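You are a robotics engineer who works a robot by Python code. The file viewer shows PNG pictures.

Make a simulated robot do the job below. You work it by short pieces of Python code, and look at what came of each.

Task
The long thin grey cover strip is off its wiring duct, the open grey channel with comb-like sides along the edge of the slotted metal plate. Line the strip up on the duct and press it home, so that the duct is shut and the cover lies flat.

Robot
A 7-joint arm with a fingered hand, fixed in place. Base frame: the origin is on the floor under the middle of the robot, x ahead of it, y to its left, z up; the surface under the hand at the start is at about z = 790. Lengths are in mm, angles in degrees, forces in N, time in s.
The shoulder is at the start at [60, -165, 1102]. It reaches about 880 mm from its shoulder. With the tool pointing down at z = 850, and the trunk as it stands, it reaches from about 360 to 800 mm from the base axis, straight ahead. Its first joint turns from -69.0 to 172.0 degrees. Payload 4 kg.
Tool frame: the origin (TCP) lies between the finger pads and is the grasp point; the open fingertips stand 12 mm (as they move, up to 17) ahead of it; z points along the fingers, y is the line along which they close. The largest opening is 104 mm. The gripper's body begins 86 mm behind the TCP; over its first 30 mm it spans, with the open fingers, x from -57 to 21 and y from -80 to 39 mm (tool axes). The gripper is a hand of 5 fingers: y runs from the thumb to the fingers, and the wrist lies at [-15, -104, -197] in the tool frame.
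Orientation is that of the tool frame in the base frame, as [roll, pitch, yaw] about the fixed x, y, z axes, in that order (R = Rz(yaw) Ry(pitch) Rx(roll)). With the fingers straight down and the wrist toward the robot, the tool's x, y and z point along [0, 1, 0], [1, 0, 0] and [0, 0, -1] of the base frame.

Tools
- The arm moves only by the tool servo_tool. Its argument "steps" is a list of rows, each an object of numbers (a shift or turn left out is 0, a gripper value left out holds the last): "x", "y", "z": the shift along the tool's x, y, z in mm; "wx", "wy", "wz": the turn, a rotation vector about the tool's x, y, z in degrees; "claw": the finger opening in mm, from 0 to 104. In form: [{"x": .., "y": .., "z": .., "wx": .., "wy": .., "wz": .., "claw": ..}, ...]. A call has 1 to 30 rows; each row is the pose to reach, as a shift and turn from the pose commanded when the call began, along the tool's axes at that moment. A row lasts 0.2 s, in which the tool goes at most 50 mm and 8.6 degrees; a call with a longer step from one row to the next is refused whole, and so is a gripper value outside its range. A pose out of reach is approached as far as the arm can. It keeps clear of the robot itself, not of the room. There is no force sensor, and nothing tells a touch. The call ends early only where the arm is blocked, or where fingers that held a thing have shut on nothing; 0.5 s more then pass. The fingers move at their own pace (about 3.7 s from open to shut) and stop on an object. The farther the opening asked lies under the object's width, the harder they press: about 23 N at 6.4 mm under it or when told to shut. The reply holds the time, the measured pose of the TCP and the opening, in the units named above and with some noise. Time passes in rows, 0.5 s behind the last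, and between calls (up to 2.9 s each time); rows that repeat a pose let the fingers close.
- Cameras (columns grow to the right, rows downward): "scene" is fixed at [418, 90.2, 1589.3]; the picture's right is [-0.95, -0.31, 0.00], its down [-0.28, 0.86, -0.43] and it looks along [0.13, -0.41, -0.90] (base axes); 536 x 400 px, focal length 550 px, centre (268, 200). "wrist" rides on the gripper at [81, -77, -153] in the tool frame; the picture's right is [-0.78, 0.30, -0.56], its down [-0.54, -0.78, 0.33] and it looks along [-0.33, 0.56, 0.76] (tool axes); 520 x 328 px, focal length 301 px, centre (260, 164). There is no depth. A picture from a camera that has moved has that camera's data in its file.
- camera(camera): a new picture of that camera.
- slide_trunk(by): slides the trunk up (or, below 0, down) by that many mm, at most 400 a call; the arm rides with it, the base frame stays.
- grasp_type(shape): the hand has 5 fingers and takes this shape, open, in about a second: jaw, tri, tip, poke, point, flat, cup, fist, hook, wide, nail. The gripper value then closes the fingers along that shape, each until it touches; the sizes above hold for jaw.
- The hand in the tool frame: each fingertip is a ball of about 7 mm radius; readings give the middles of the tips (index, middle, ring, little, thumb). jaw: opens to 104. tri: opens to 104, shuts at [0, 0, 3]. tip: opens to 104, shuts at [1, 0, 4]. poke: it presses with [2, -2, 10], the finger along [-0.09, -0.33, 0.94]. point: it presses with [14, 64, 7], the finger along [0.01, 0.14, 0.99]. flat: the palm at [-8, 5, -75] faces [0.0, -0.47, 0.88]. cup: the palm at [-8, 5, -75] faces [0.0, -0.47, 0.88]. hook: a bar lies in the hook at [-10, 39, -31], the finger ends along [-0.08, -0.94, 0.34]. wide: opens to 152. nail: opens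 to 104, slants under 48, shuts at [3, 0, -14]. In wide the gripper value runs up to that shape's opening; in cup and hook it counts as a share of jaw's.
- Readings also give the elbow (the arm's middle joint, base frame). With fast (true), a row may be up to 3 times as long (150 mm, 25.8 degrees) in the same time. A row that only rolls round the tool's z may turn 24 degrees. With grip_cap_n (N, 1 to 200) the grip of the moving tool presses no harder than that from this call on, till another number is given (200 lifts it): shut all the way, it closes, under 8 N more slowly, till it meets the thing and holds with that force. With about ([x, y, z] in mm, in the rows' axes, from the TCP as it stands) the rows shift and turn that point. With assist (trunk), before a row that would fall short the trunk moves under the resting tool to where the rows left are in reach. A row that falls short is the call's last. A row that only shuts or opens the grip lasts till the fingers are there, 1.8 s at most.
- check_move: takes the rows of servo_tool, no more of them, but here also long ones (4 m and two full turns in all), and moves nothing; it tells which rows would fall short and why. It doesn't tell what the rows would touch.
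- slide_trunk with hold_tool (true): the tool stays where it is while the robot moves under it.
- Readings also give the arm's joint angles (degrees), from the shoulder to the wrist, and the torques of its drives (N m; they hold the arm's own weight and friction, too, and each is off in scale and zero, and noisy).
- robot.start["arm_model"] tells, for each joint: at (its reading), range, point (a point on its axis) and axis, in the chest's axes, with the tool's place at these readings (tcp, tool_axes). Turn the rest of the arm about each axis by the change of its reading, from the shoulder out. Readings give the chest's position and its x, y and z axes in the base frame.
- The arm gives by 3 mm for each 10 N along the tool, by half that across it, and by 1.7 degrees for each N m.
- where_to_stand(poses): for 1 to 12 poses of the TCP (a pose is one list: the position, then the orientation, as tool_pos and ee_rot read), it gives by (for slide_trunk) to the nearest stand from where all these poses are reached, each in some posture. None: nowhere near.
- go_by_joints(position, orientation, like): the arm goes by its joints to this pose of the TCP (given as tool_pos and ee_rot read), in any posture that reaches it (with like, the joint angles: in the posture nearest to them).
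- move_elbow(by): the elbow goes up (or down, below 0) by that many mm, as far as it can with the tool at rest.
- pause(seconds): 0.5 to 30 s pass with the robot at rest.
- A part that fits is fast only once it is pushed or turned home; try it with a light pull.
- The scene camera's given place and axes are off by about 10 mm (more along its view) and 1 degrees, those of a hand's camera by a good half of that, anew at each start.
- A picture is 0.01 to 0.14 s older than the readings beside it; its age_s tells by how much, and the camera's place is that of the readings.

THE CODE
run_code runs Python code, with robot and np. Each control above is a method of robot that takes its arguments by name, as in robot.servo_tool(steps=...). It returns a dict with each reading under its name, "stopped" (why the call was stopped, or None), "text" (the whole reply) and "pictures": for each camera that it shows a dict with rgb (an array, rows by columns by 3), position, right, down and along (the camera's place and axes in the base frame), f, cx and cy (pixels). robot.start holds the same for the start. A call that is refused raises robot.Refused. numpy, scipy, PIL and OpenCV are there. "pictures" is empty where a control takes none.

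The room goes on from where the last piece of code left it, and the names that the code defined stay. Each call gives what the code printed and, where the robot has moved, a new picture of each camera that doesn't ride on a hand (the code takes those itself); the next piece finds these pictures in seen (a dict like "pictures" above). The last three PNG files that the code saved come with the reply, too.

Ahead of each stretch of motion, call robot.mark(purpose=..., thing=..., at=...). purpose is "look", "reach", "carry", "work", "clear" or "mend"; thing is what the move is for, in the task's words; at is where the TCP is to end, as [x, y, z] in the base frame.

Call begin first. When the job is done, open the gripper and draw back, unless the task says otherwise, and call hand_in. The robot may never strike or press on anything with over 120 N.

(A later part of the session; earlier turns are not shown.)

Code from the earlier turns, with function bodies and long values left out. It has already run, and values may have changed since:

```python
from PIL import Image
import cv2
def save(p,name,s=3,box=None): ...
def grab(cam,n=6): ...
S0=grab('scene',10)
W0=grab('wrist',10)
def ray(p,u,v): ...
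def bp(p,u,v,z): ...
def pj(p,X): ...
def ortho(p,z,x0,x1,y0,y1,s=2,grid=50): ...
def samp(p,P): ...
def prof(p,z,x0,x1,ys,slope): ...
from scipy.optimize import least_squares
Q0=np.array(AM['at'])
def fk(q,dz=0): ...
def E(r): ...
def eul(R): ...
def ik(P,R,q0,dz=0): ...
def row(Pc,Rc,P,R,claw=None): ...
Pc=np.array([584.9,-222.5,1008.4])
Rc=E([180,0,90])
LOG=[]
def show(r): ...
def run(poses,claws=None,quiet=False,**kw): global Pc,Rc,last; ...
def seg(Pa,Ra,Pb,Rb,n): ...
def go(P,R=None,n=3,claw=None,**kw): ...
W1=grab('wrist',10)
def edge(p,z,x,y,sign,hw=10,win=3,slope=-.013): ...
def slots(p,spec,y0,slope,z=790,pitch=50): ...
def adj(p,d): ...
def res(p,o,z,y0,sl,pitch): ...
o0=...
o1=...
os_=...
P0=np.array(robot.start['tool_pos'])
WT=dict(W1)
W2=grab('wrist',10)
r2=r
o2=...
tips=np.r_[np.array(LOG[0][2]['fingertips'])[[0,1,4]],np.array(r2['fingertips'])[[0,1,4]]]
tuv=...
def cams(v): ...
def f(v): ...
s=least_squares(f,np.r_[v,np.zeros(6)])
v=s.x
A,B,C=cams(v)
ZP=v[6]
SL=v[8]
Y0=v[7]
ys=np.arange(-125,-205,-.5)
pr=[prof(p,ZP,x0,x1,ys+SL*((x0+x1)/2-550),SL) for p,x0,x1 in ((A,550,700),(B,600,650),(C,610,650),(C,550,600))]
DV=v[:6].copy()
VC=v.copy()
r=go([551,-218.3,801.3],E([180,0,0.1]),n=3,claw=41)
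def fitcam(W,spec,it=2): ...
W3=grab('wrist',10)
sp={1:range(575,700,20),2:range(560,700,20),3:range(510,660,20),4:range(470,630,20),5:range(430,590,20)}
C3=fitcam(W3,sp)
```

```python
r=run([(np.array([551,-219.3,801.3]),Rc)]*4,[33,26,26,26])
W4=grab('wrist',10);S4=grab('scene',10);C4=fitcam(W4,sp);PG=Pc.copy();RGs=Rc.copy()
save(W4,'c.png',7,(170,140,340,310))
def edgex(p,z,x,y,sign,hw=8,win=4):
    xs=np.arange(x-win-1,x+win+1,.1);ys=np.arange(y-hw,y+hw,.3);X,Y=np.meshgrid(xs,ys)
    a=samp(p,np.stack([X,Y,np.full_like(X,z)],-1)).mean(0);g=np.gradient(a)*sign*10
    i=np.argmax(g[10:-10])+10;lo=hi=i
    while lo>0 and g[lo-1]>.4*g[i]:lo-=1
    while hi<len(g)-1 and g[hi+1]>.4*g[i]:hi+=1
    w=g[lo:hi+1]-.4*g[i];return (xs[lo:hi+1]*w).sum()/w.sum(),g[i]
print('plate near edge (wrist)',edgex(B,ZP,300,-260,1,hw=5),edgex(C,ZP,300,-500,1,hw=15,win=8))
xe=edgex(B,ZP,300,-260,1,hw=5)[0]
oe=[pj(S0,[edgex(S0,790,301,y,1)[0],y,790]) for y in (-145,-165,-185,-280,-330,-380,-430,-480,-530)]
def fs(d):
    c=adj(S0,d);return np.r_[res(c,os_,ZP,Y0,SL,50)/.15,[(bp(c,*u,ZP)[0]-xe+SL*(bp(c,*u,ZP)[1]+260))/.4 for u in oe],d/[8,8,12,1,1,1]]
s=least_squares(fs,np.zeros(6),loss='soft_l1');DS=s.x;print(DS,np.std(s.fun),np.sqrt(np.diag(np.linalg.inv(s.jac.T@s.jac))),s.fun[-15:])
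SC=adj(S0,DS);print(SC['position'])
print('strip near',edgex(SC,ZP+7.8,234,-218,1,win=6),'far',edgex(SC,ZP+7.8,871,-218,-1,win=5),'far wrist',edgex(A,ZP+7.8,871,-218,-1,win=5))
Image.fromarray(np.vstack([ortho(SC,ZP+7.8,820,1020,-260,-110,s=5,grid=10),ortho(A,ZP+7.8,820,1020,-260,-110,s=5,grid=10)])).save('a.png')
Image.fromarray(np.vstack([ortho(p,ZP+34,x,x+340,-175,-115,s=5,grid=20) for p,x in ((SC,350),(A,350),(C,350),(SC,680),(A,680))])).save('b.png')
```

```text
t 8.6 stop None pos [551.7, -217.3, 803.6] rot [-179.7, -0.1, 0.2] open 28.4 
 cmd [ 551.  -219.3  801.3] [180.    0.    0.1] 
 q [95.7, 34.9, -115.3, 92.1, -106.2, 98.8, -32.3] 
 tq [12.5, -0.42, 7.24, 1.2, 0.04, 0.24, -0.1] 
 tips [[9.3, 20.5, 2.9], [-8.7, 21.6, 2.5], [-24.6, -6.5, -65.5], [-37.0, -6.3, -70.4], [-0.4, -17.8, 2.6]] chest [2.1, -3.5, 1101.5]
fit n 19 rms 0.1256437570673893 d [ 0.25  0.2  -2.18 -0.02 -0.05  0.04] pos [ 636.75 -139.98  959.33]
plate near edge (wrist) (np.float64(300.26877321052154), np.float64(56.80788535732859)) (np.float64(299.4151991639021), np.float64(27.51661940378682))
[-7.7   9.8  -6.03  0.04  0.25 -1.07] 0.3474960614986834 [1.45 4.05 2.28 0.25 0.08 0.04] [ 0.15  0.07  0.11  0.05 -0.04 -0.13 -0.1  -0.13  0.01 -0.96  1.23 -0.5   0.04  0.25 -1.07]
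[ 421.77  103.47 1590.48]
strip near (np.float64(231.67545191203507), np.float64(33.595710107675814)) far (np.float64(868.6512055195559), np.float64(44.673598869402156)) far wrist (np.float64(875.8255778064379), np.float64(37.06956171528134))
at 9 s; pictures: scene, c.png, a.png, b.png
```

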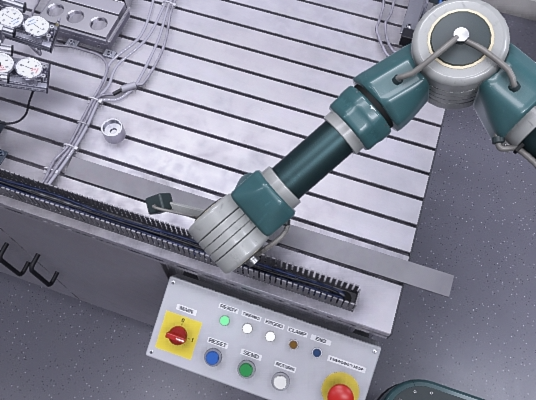

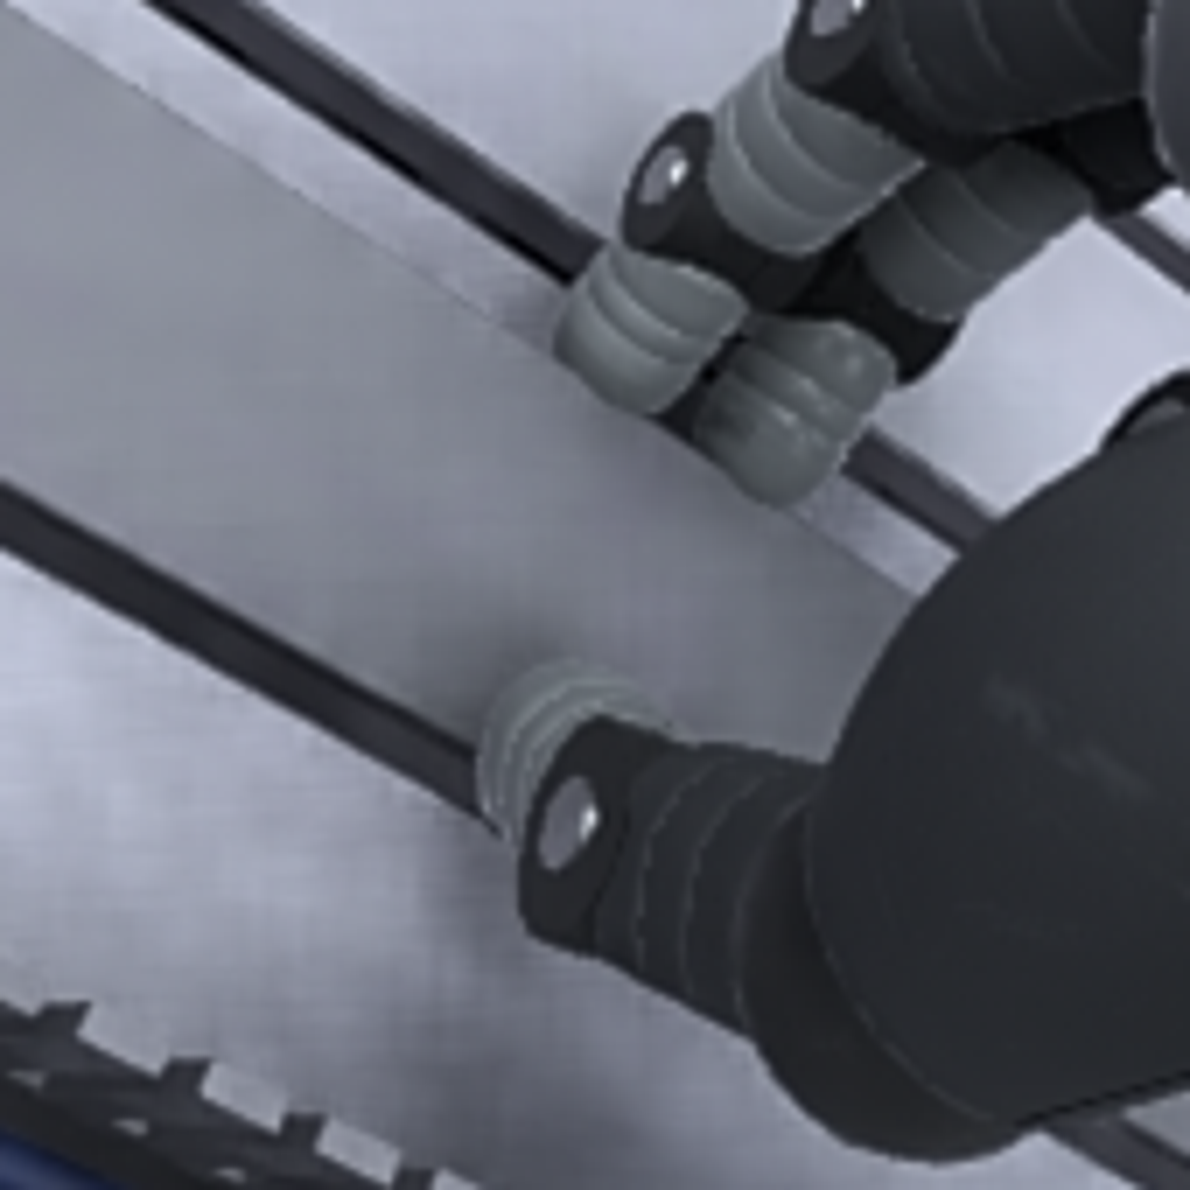

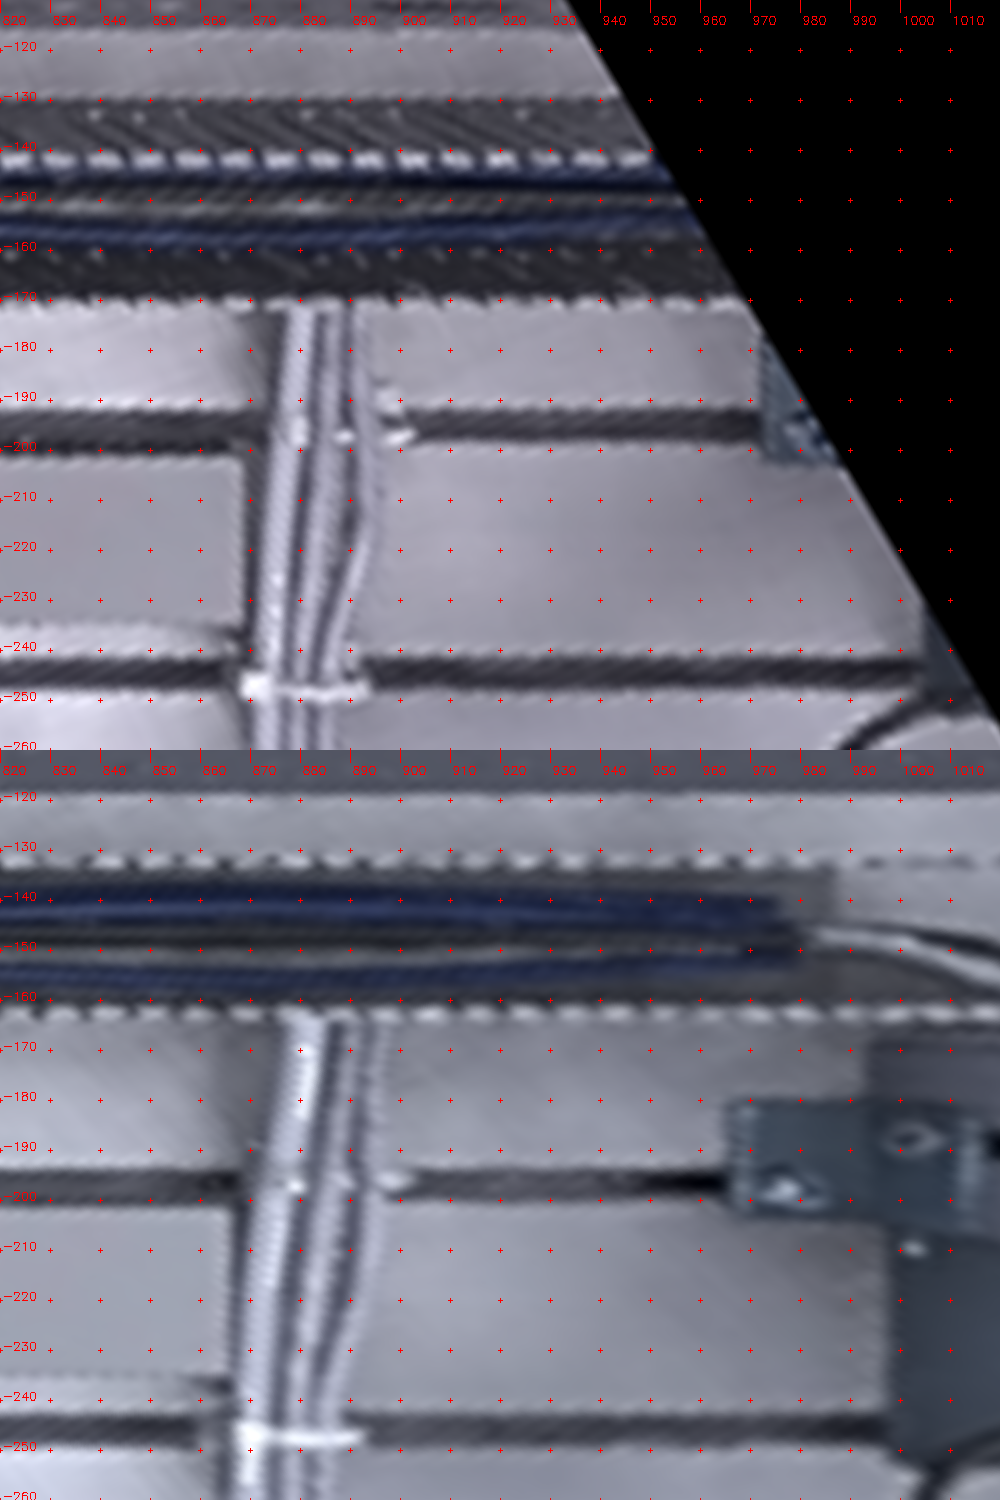

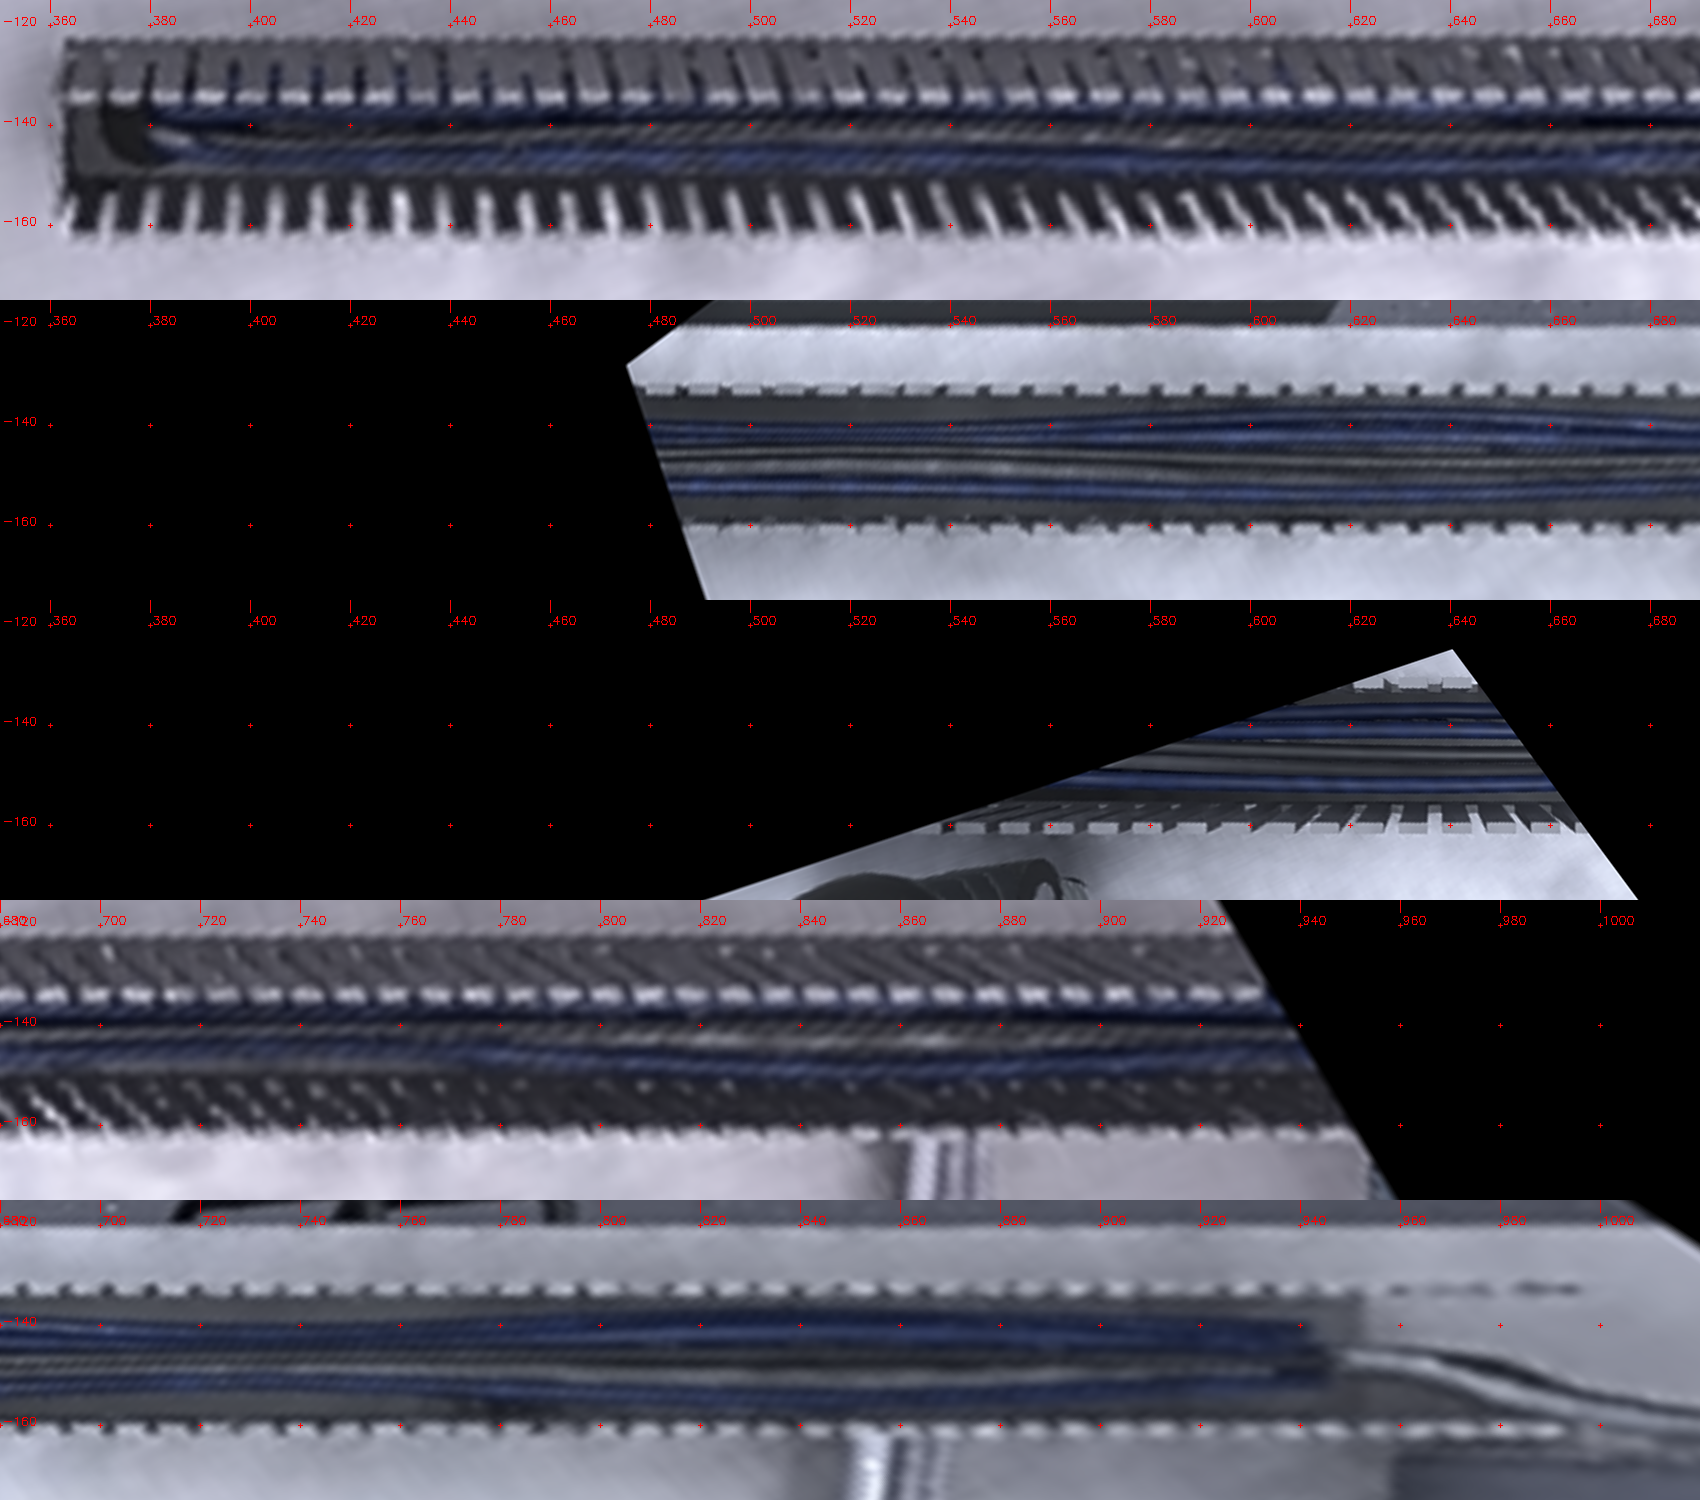

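```python
for nm,p in (('C3',C3),('C4',C4)):
  for x in (590,620,650,680):
    a=edge(p,ZP+7.8,x,-199,-1,slope=SL,win=4)[0];b=edge(p,ZP+7.8,x,a-34,-1,slope=SL,win=1.5)[0];print(nm,x,round(a,2),round(b,2),round(a-b,2))
for nm,p in (('S0',SC),('S4',adj(S4,DS))):
  print(nm,[(x,round(edge(p,ZP+7.8,x,-199,-1,slope=SL,win=5)[0],2)) for x in (250,280,350,420,780,850)],edgex(p,ZP+7.8,234,-218,1,win=6))
Image.fromarray(np.hstack([ortho(p,ZP+7.8,520,600,-260,-175,s=10,grid=10) for p in (C3,C4)])).save('a.png')
Image.fromarray(np.vstack([ortho(p,ZP,620,760,-300,-240,s=8,grid=10) for p in (A,B,C)])).save('b.png')
```

```text
C3 590 -200.79 -234.98 34.18
C3 620 -200.77 -234.88 34.11
C3 650 -200.78 -234.84 34.06
C3 680 -200.73 -234.85 34.12
C4 590 -196.45 -230.92 34.47
C4 620 -196.28 -230.63 34.35
C4 650 -196.18 -232.2 36.01
C4 680 -195.97 -231.96 35.99
S0 [(250, np.float64(-201.8)), (280, np.float64(-201.78)), (350, np.float64(-201.67)), (420, np.float64(-201.67)), (780, np.float64(-201.13)), (850, np.float64(-201.09))] (np.float64(231.67545191203507), np.float64(33.595710107675814))
S4 [(250, np.float64(-199.05)), (280, np.float64(-198.82)), (350, np.float64(-198.28)), (420, np.float64(-197.98)), (780, np.float64(-195.88)), (850, np.float64(-195.46))] (np.float64(231.03575679643856), np.float64(27.36285409648552))
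at 9 s; pictures: a.png, b.png
```

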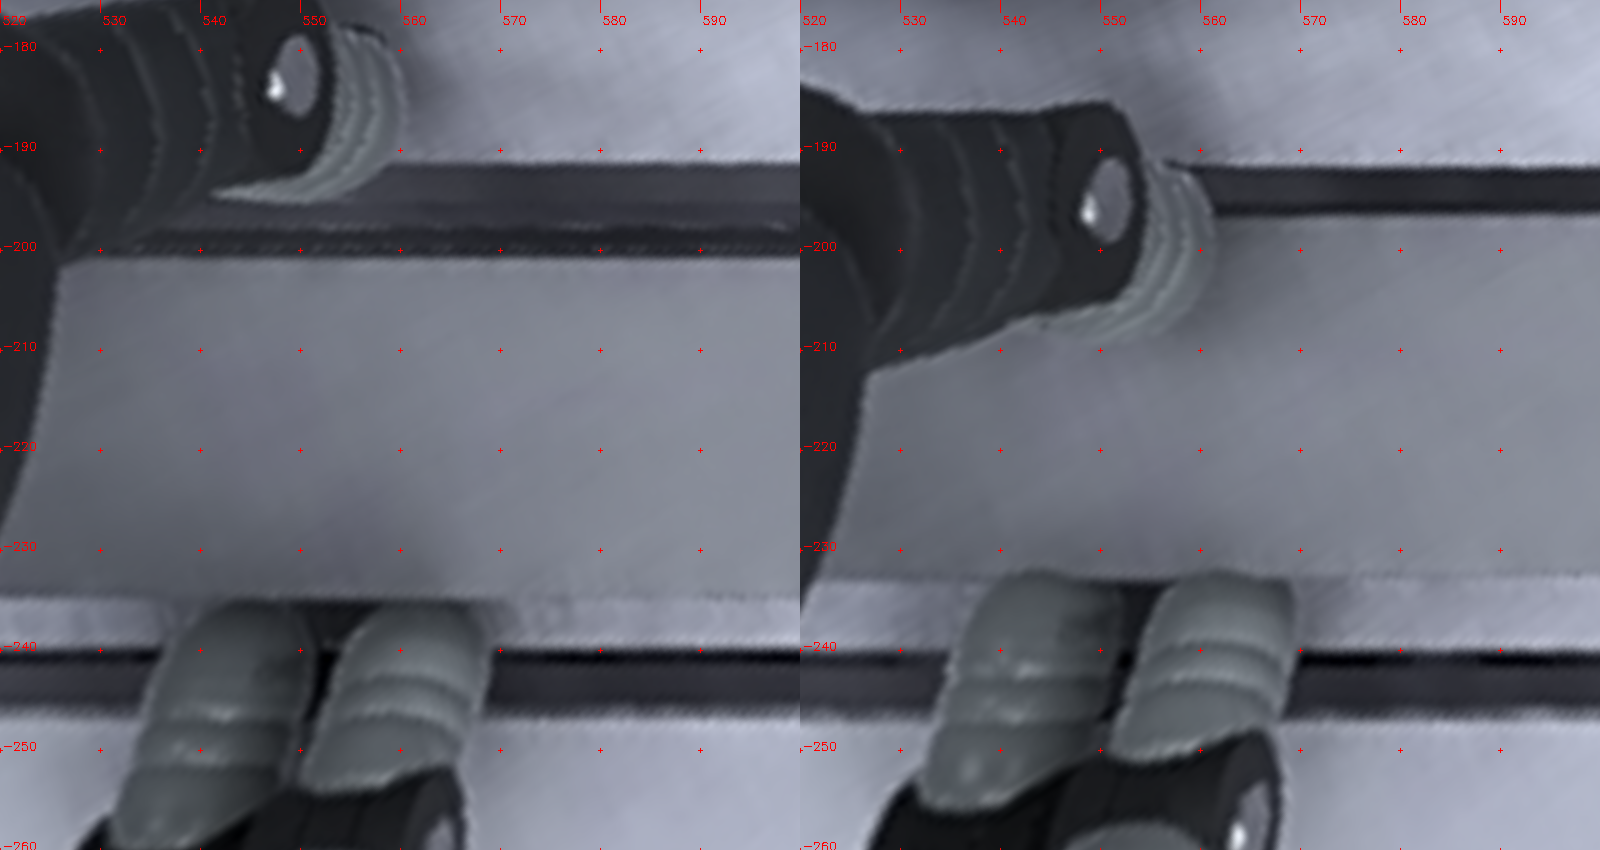

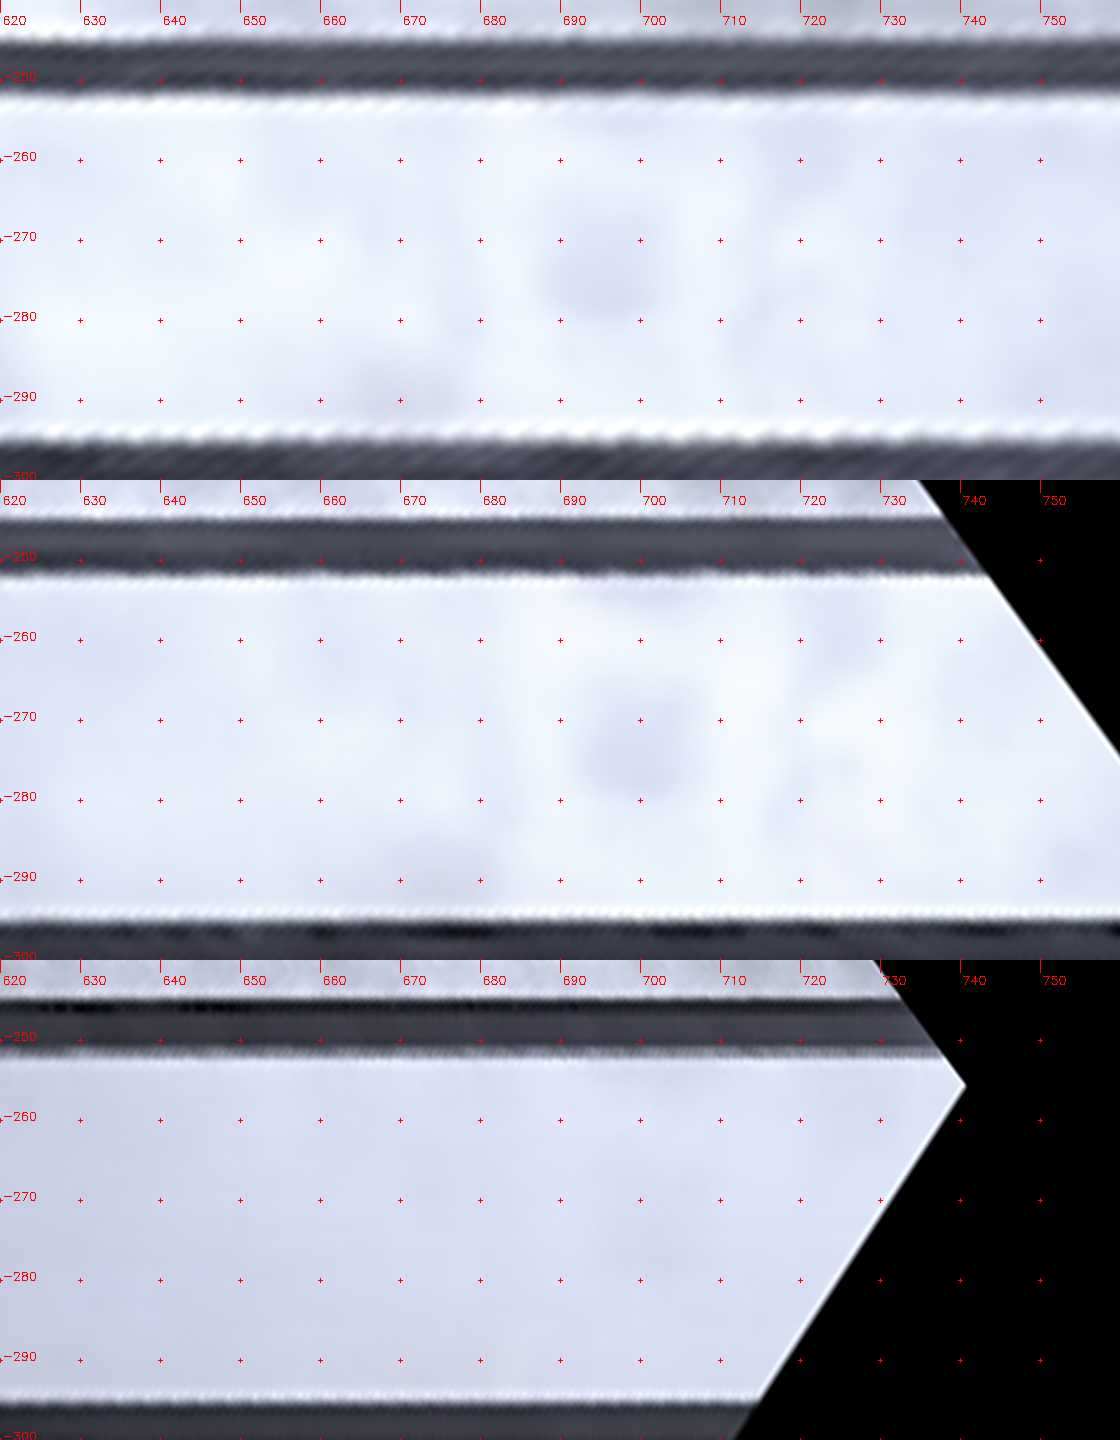

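```python
SC4=adj(S4,DS)
for p,yc in ((SC,-218),(SC4,-214.5)):
  for dy in (11,0,-11):
    a=edgex(p,ZP+7.8,232,yc+dy,1,hw=4,win=5)[0];b=edgex(p,ZP+7.8,867,yc+dy,-1,hw=4,win=6)[0];print(dy,round(a,2),round(b,2),round(b-a,2))
  print([(x,round(edge(p,ZP+7.8,x,-199,-1,slope=SL,win=5)[0]-edge(p,ZP+7.8,x,-234,1,slope=SL,win=4)[0],2)) for x in (250,280)])
Image.fromarray(np.vstack([np.hstack([ortho(p,ZP+7.8,x,x+100,-250,-185,s=8,grid=10) for x in (220,800)]) for p in (SC,SC4)])).save('a.png')
def gam(im,g=.5): return (255*(im/255.)**g).astype(np.uint8)
Image.fromarray(gam(np.hstack([ortho(p,ZP,620,660,-215,-185,s=20,grid=5) for p in (C3,C4)]))).save('b.png')
```

```text
11 231.77 868.6 636.83
0 231.71 868.66 636.94
-11 231.7 868.65 636.96
[(250, np.float64(33.84)), (280, np.float64(33.83))]
11 231.62 869.69 638.07
0 231.12 867.14 636.02
-11 230.86 868.35 637.48
[(250, np.float64(35.42)), (280, np.float64(35.56))]
at 9 s; pictures: a.png, b.png
```

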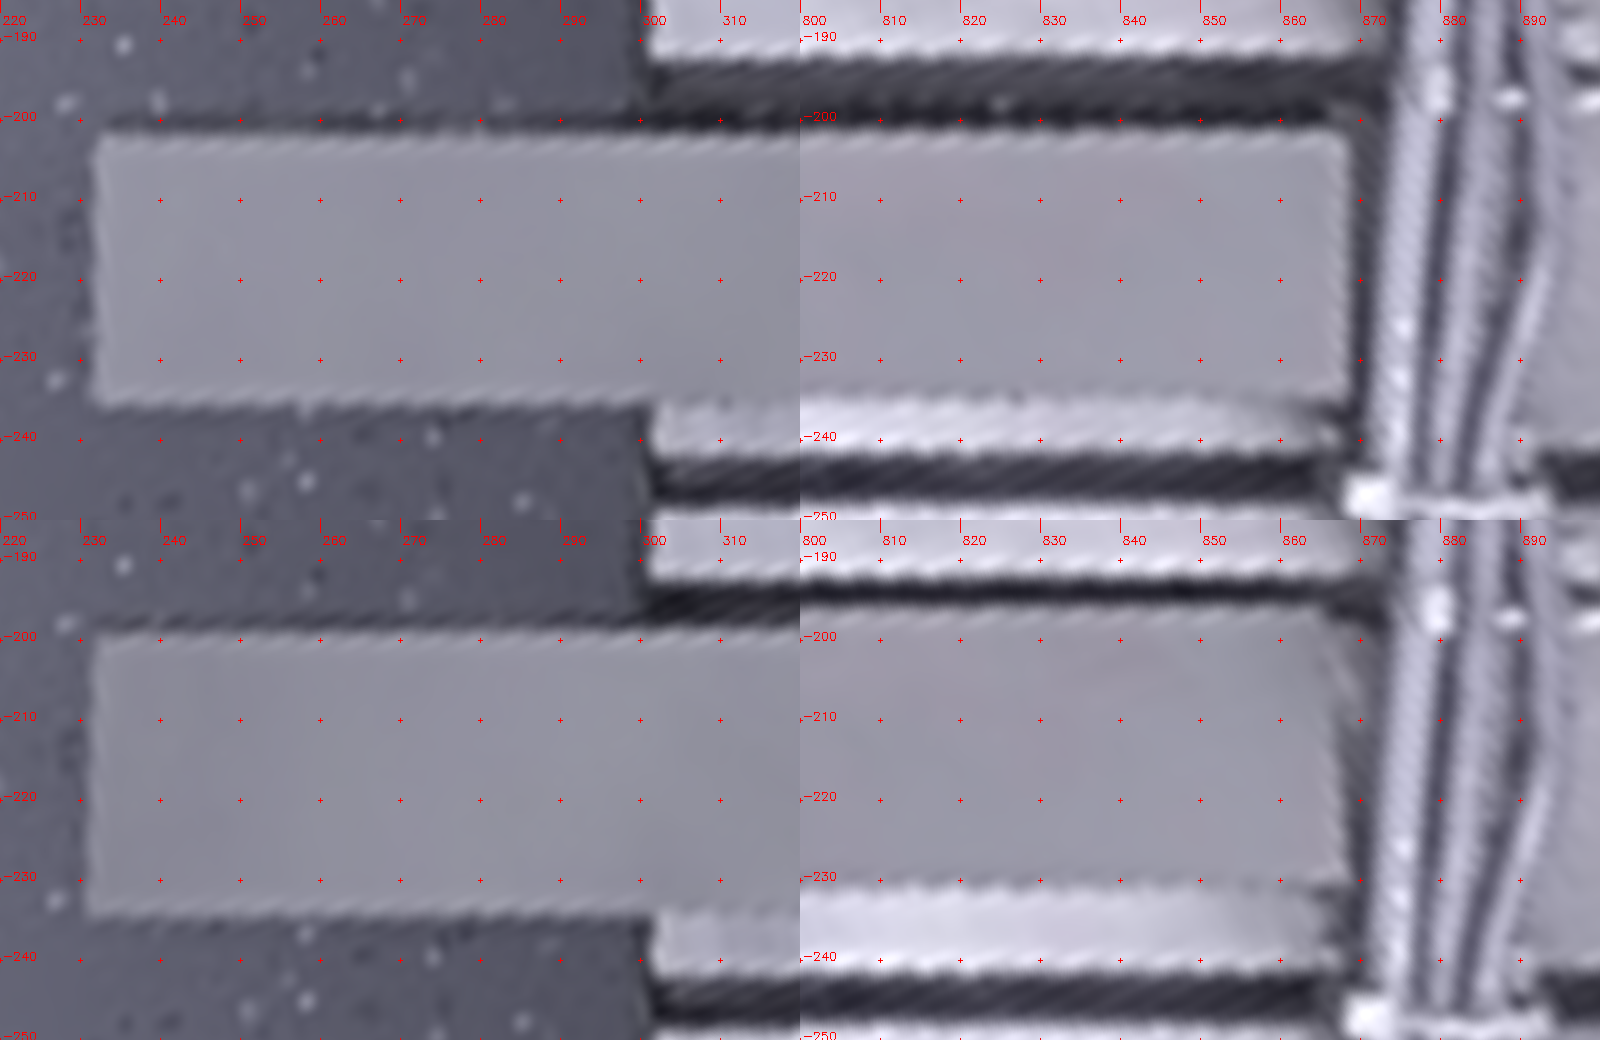

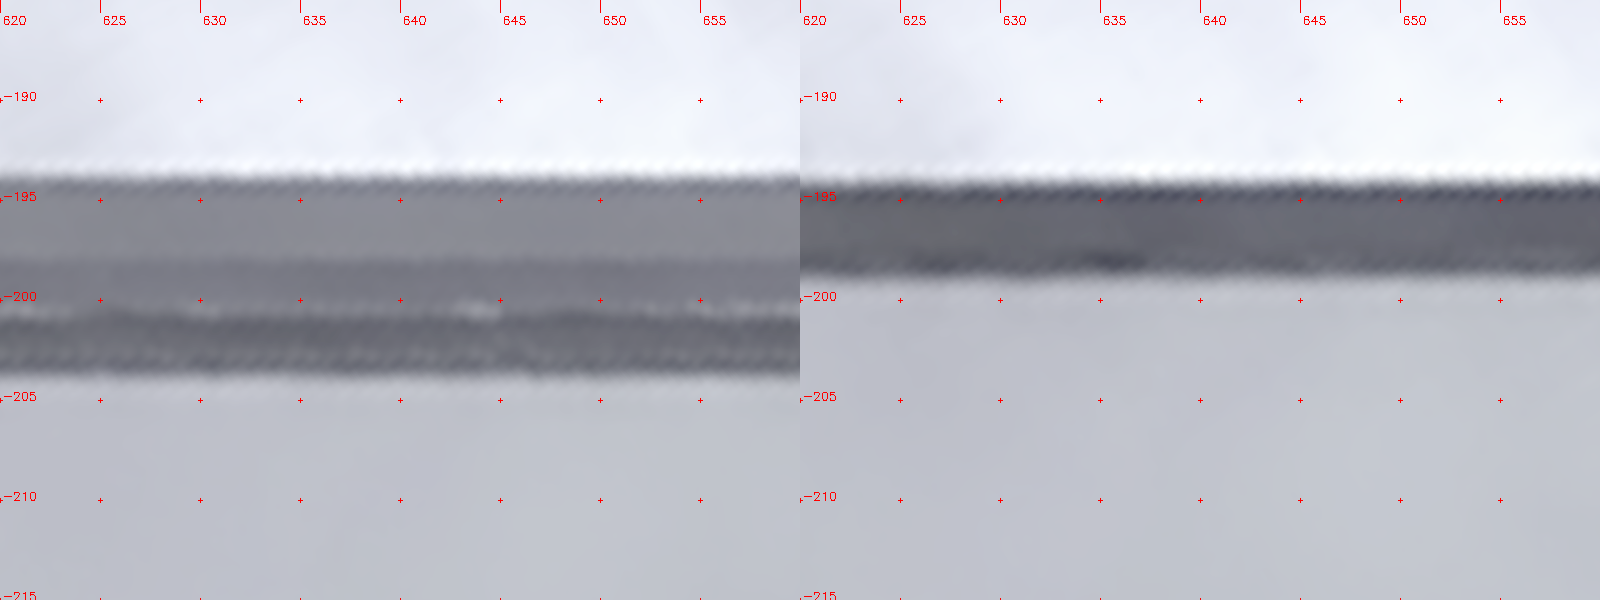

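```python
def phase(p,z,y,x0,x1,pr=(8.2,8.9)):
    xs=np.arange(x0,x1,.1);a=np.mean([samp(p,np.stack([xs,y+dy+SL*(xs-550),xs*0+z],-1)) for dy in(-.4,0,.4)],0)
    a=a-np.polyval(np.polyfit(xs-xs.mean(),a,2),xs-xs.mean());w=np.hanning(len(a))**.5;xm=xs.mean()
    Ps=np.arange(*pr,.002);F=np.array([(a*w*np.exp(-2j*np.pi*(xs-xm)/P)).sum() for P in Ps]);i=np.argmax(abs(F))
    return round(Ps[i],3),round(xm-np.angle(F[i])/2/np.pi*Ps[i],2),round(abs(F[i])/w.sum(),1)
for z in (ZP+38,ZP+40):
    print(z,'SC',phase(SC,z,-134.4+.31*(z-824),370,900),'A',phase(A,z,-132.8,560,800),'C',phase(C,z,-159.7,545,610),'B',phase(B,z,-160,530,590))
def shift(p,q,box):
    a,b=[ortho(c,ZP,*box,s=2,grid=0).astype(np.float32).mean(-1) for c in (p,q)]
    a,b=[cv2.GaussianBlur(i,(0,0),2)-cv2.GaussianBlur(i,(0,0),14) for i in (a,b)]
    m=cv2.matchTemplate(b,a[6:-6,24:-24],cv2.TM_CCOEFF_NORMED);j,i=np.unravel_index(m.argmax(),m.shape)
    return (i-24+.5*(m[j,i-1]-m[j,i+1])/(m[j,i-1]-2*m[j,i]+m[j,i+1]))/2,-(j-6)/2,m.max()
bx=(640,740,-291,-256)
print(shift(A,B,bx),shift(A,SC,bx),shift(B,C,(630,722,-285,-256)))
dx=shift(A,B,bx)[0];ua=pj(A,[690,-273,ZP]);ub=pj(B,[690+dx,-273,ZP])
def f2(v):
    a,b,c=cams(v);return np.r_[f(v),(bp(a,*ua,v[6])[0]-bp(b,*ub,v[6])[0])/.3]
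s=least_squares(f2,VC);v2=s.x;print(v2,np.degrees(v2[8]),np.std(s.fun),np.sqrt(np.diag(np.linalg.inv(s.jac.T@s.jac)))[:10]);print(pj(adj(WT,v2[:6]),tips)-tuv)
for i in (2,3):
    q=LOG[i][2];print(fk(q['joint angles'])[0]-fk(Q0)[0]+P0,q['tool_pos'])
```

```text
827.9553604643876 SC (np.float64(8.482), np.float64(638.08), np.float64(25.3)) A (np.float64(8.512), np.float64(678.02), np.float64(23.3)) C (np.float64(8.606), np.float64(580.94), np.float64(22.9)) B (np.float64(8.52), np.float64(563.1), np.float64(22.7))
829.9553604643876 SC (np.float64(8.46), np.float64(637.52), np.float64(25.3)) A (np.float64(8.46), np.float64(677.0), np.float64(22.9)) C (np.float64(8.454), np.float64(581.65), np.float64(20.1)) B (np.float64(8.444), np.float64(563.7), np.float64(24.3))
(np.float64(4.47938428632915), np.float64(0.0), np.float32(0.9871409)) (np.float64(2.841184303164482), np.float64(0.0), np.float32(0.9907924)) (np.float64(2.0674677789211273), np.float64(0.0), np.float32(0.853953))
[   0.11   -0.92    0.17    0.17   -0.52   -0.75  786.93 -250.37    0.     50.01    0.82    0.52    0.78   -0.03   -0.01   -0.04    0.07    0.27    0.25
   -0.03    0.05    0.01   -0.03    0.68   -1.05    0.01   -0.02    0.01] 0.15574755441425747 0.6069185106495301 [0.6  0.88 1.29 0.24 0.15 0.32 1.28 0.74 0.01 0.05]
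[[-1.41 -2.39]
 [-1.12 -1.86]
 [-0.57  2.09]
 [-0.05 -1.59]
 [-0.38  0.08]
 [ 1.48  1.31]]
[ 551.42 -218.5   801.24] [551.0, -215.8, 802.0]
[ 551.79 -219.01  803.12] [551.7, -217.3, 803.6]
at 9 s; pictures: none, as the robot has not moved
```

```python
VC=v2.copy();DV=v2[:6].copy();ZP=v2[6];Y0=v2[7];SL=v2[8];A,B,C=cams(v2)
xe=edgex(B,ZP,299,-262,1,hw=5)[0];us=pj(SC,[690+2.84,-273,789.96]);xa=bp(A,*ua,ZP)[0]
s=least_squares(lambda d:np.r_[fs(d),(bp(adj(S0,d),*us,ZP)[0]-xa)/.7],DS,loss='soft_l1');DS=s.x;SC=adj(S0,DS);print(xe,DS,s.fun[-1])
robot.mark(purpose='mend',thing='cover strip',at=[548,-218,845])
run([(np.array([551,-219,806.]),Rc),(np.array([550,-218.5,820.]),Rc),(np.array([548,-218,845.]),Rc)],[36,44,50],quiet=True)
r=robot.grasp_type(shape='nail');print(r['fingertips'],r['opening'])
r=run([(Pc.copy(),Rc)]*2,[44,44])
W5=grab('wrist',6);S5=grab('scene',10);SC5=adj(S5,DS)
for p in (SC,SC5): print([(x,round(edge(p,ZP+7.8,x,-201,-1,slope=SL,win=5)[0],2),round(edge(p,ZP+7.8,x,-235,1 if x<300 else -1,slope=SL,win=4)[0],2)) for x in (250,280,420,800,830)])
save(W5,'w.png')
```

```text
298.1833062529097 [-5.1   6.1  -5.04 -0.2   0.2  -1.12] -0.8768555004896176
[[0.0, 57.9, 3.2], [-9.2, -3.0, -45.5], [-25.5, -7.5, -54.6], [-36.3, -7.6, -61.7], [0.6, -59.1, 1.8]] 103.0
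t 12.5 stop None pos [547.1, -216.8, 844.4] rot [-179.8, 0.1, 0.2] open 43.9 
 cmd [ 548. -218.  845.] [180.    0.    0.1] 
 q [99.7, 36.4, -113.6, 94.8, -103.8, 102.7, -33.4] 
 tq [14.6, -0.21, 8.84, 0.34, -0.42, 1.02, 0.0] 
 tips [[0.5, 29.1, -13.9], [-9.5, -4.1, -47.2], [-25.5, -7.5, -54.6], [-36.1, -8.0, -62.0], [0.9, -30.2, -14.1]] chest [3.6, -3.4, 1102.7]
[(250, np.float64(-204.08), np.float64(-237.96)), (280, np.float64(-204.02), np.float64(-237.89)), (420, np.float64(-203.69), np.float64(-237.67)), (800, np.float64(-202.64), np.float64(-236.54)), (830, np.float64(-202.6), np.float64(-236.63))]
[(250, np.float64(-201.91), np.float64(-235.67)), (280, np.float64(-201.6), np.float64(-235.51)), (420, np.float64(-200.55), np.float64(-234.46)), (800, np.float64(-197.38), np.float64(-231.27)), (830, np.float64(-197.1), np.float64(-231.08))]
at 13 s; pictures: scene, w.png
```

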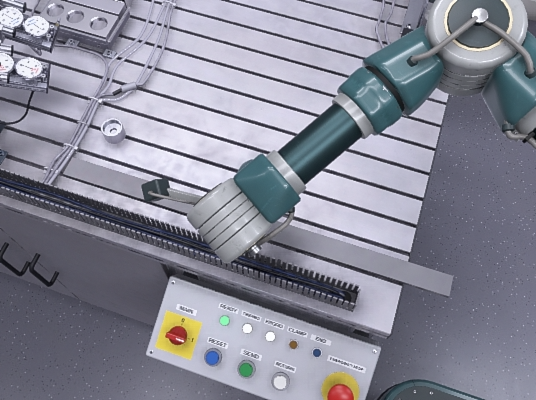

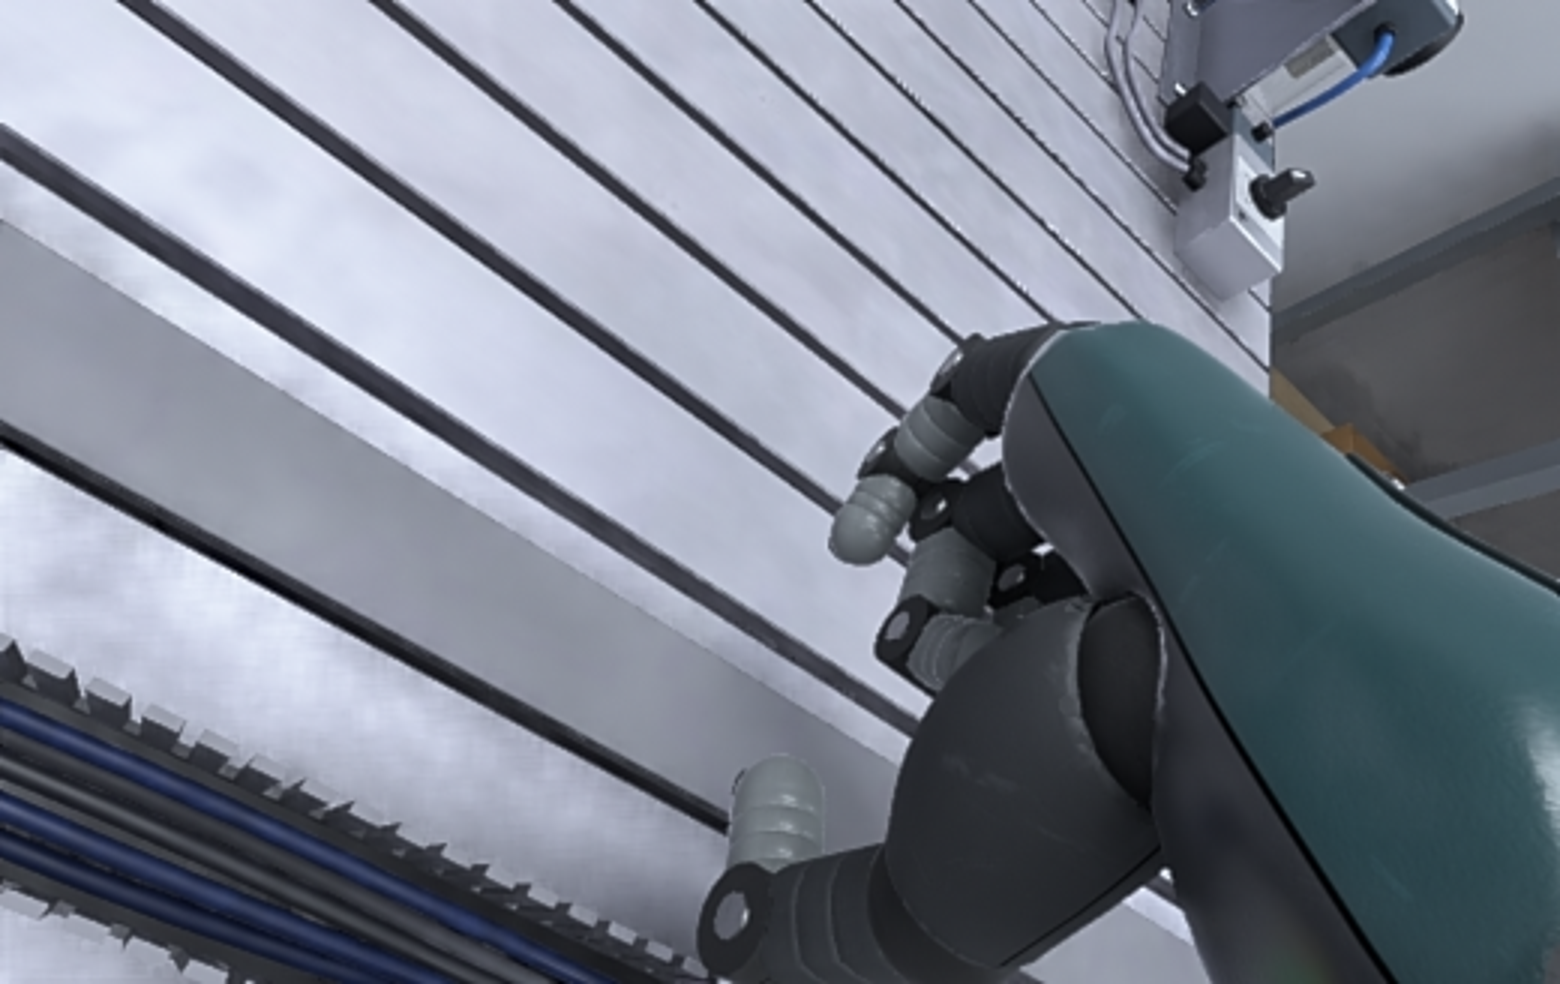

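```python
sp5={1:range(540,720,20),2:range(530,730,20),3:range(500,700,20),4:range(470,660,20),5:range(450,620,20)}
C5=fitcam(W5,sp5)
for x in (580,610,640,670):
    a=edge(C5,ZP+7.8,x,-199,-1,slope=SL,win=3)[0];b=edge(C5,ZP+7.8,x,a-34,-1,slope=SL,win=3)[0];print(x,round(a,2),round(b,2),round(a-b,2))
for dy in (11,0,-11):
    a=edgex(SC5,ZP+7.8,230,-219+dy,1,hw=4,win=5)[0];b=edgex(SC5,ZP+7.8,866,-214+dy,-1,hw=4,win=6)[0];print(dy,round(a,2),round(b,2),round(b-a,2))
Image.fromarray(np.vstack([np.hstack([ortho(p,ZP+7.8,x,x+100,-250,-185,s=8,grid=10) for x in (220,800)]) for p in (SC,SC5)])).save('a.png')
```

```text
fit n 32 rms 0.06546291499084578 d [-0.09  0.17 -0.06  0.03 -0.   -0.24] pos [ 630.86 -141.95  996.07]
580 -199.12 -233.11 33.98
610 -198.9 -232.79 33.9
640 -198.67 -232.5 33.83
670 -198.41 -232.22 33.81
11 229.03 867.7 638.67
0 229.18 867.61 638.44
-11 229.19 867.64 638.44
at 13 s; pictures: a.png
```

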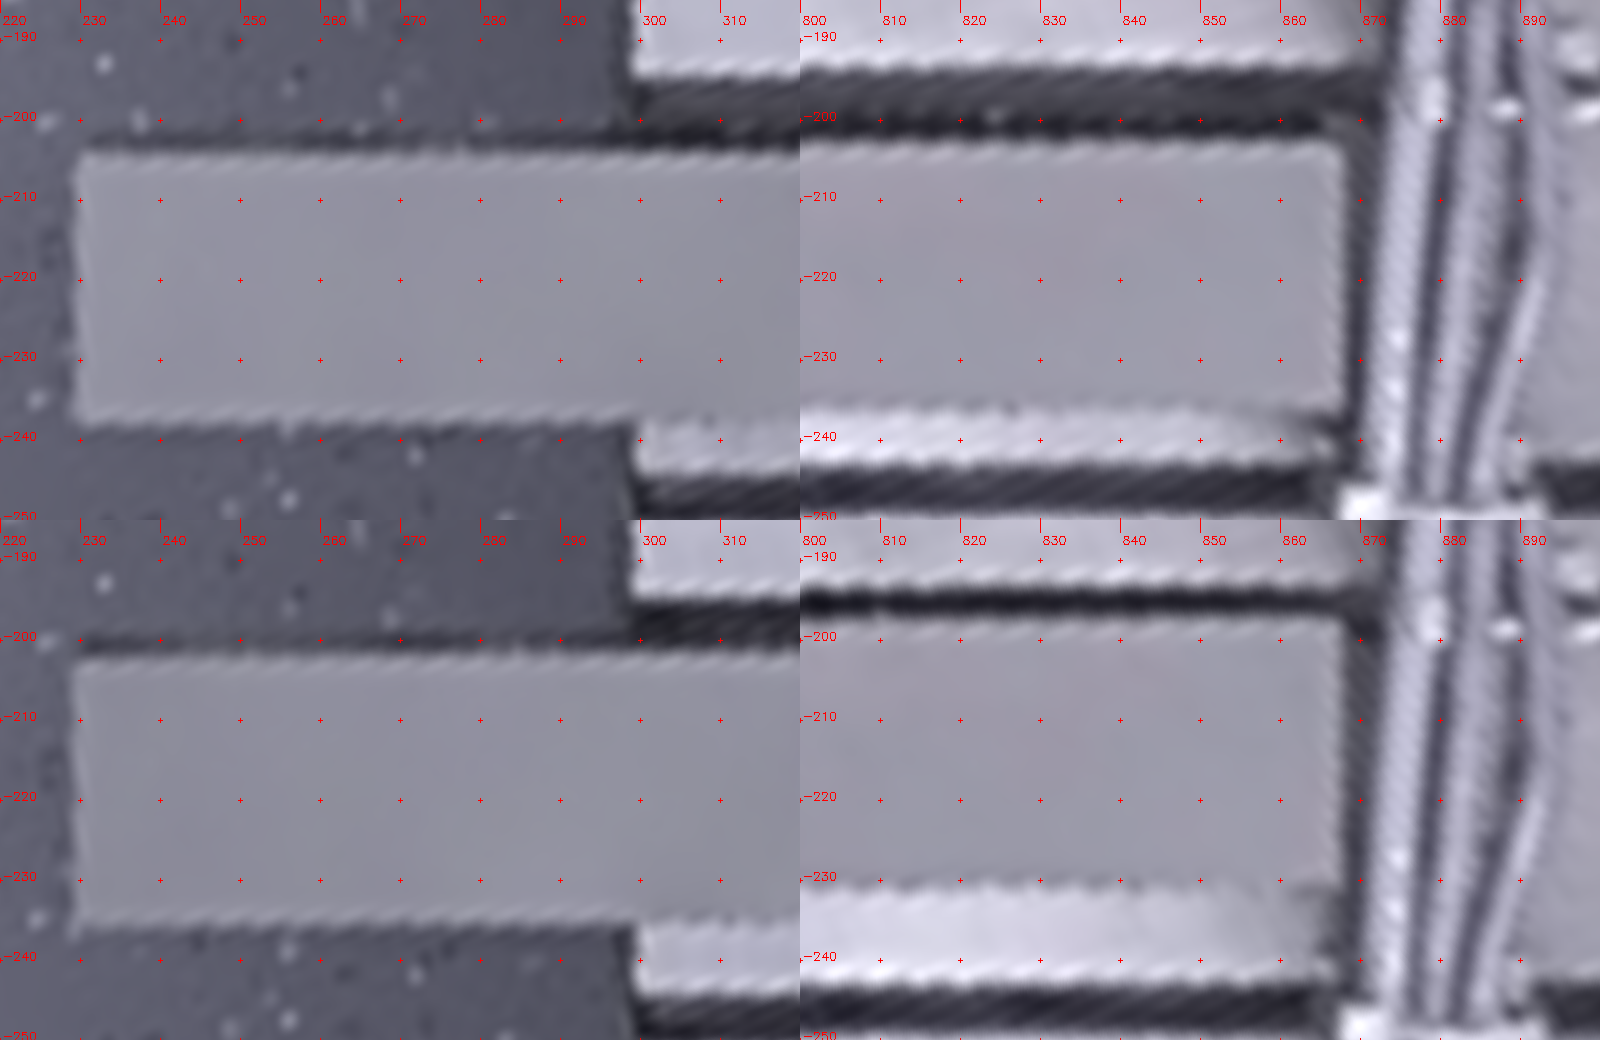

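```python
robot.mark(purpose='reach',thing='cover strip',at=[548,-217,797])
r=robot.grasp_type(shape='tri')
Rg=E([180,0,.3])
zs=[845,845,845,845,845,845,845,843,836,824,812,803,798,796]
cl=[96,89,82,75,68,61,55,50,46,43,42,42,42,42]
r=run([(np.array([548.5,-217.8,z]),Rg) for z in zs[:1]+[840]],[42,42]);
```

```text
t 14.4 stop None pos [548.3, -217.1, 839.6] rot [-179.8, 0.1, 0.2] open 51.9 
 cmd [ 548.5 -217.8  840. ] [180.    0.    0.3] 
 q [99.1, 35.9, -113.7, 94.4, -104.1, 102.3, -33.2] 
 tq [14.77, -0.41, 8.76, 0.6, -0.42, 1.06, 0.07] 
 tips [[7.6, 31.3, 4.0], [-9.0, 31.8, 4.2], [-25.5, -7.5, -54.6], [-36.1, -8.0, -62.0], [-0.6, -32.8, 3.9]] chest [3.7, -3.3, 1102.7]
at 14 s; pictures: scene
```

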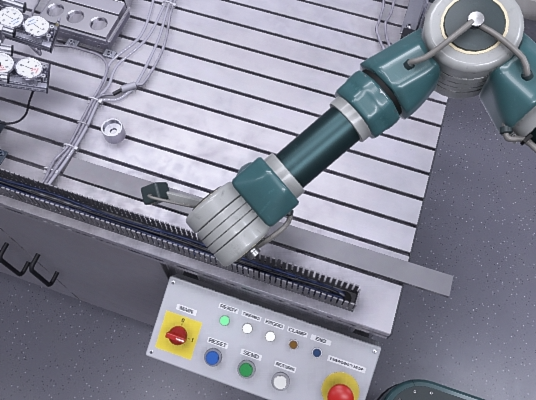

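```python
r=run([(np.array([548.5,-217.8,z]),Rg) for z in (826,812,803,798,795.8)],42)
W6=grab('wrist',6);C6=fitcam(W6,sp);print(W6['position'])
Image.fromarray(np.hstack([ortho(p,ZP+7.8,520,600,-260,-175,s=10,grid=10) for p in (C6,)])).save('a.png')
```

```text
t 16.1 stop None pos [548.7, -216.8, 801.0] rot [179.9, 0.0, 0.2] open 43.2 
 cmd [ 548.5 -217.8  795.8] [180.    0.    0.3] 
 q [95.1, 34.7, -115.0, 92.3, -106.7, 99.3, -31.8] 
 tq [10.64, -0.36, 6.22, 1.1, 0.44, -0.65, -0.12] 
 tips [[8.3, 27.4, 3.2], [-9.6, 27.6, 4.3], [-25.5, -7.5, -54.6], [-37.2, -8.6, -62.1], [0.4, -28.7, 3.0]] chest [1.7, -2.5, 1102.5]
fit n 16 rms 0.15307911987056952 d [ 0.34 -0.07 -0.83  0.01 -0.01 -0.14] pos [ 631.41 -138.54  953.89]
[ 631.  -138.   952.8]
at 16 s; pictures: scene, a.png
```

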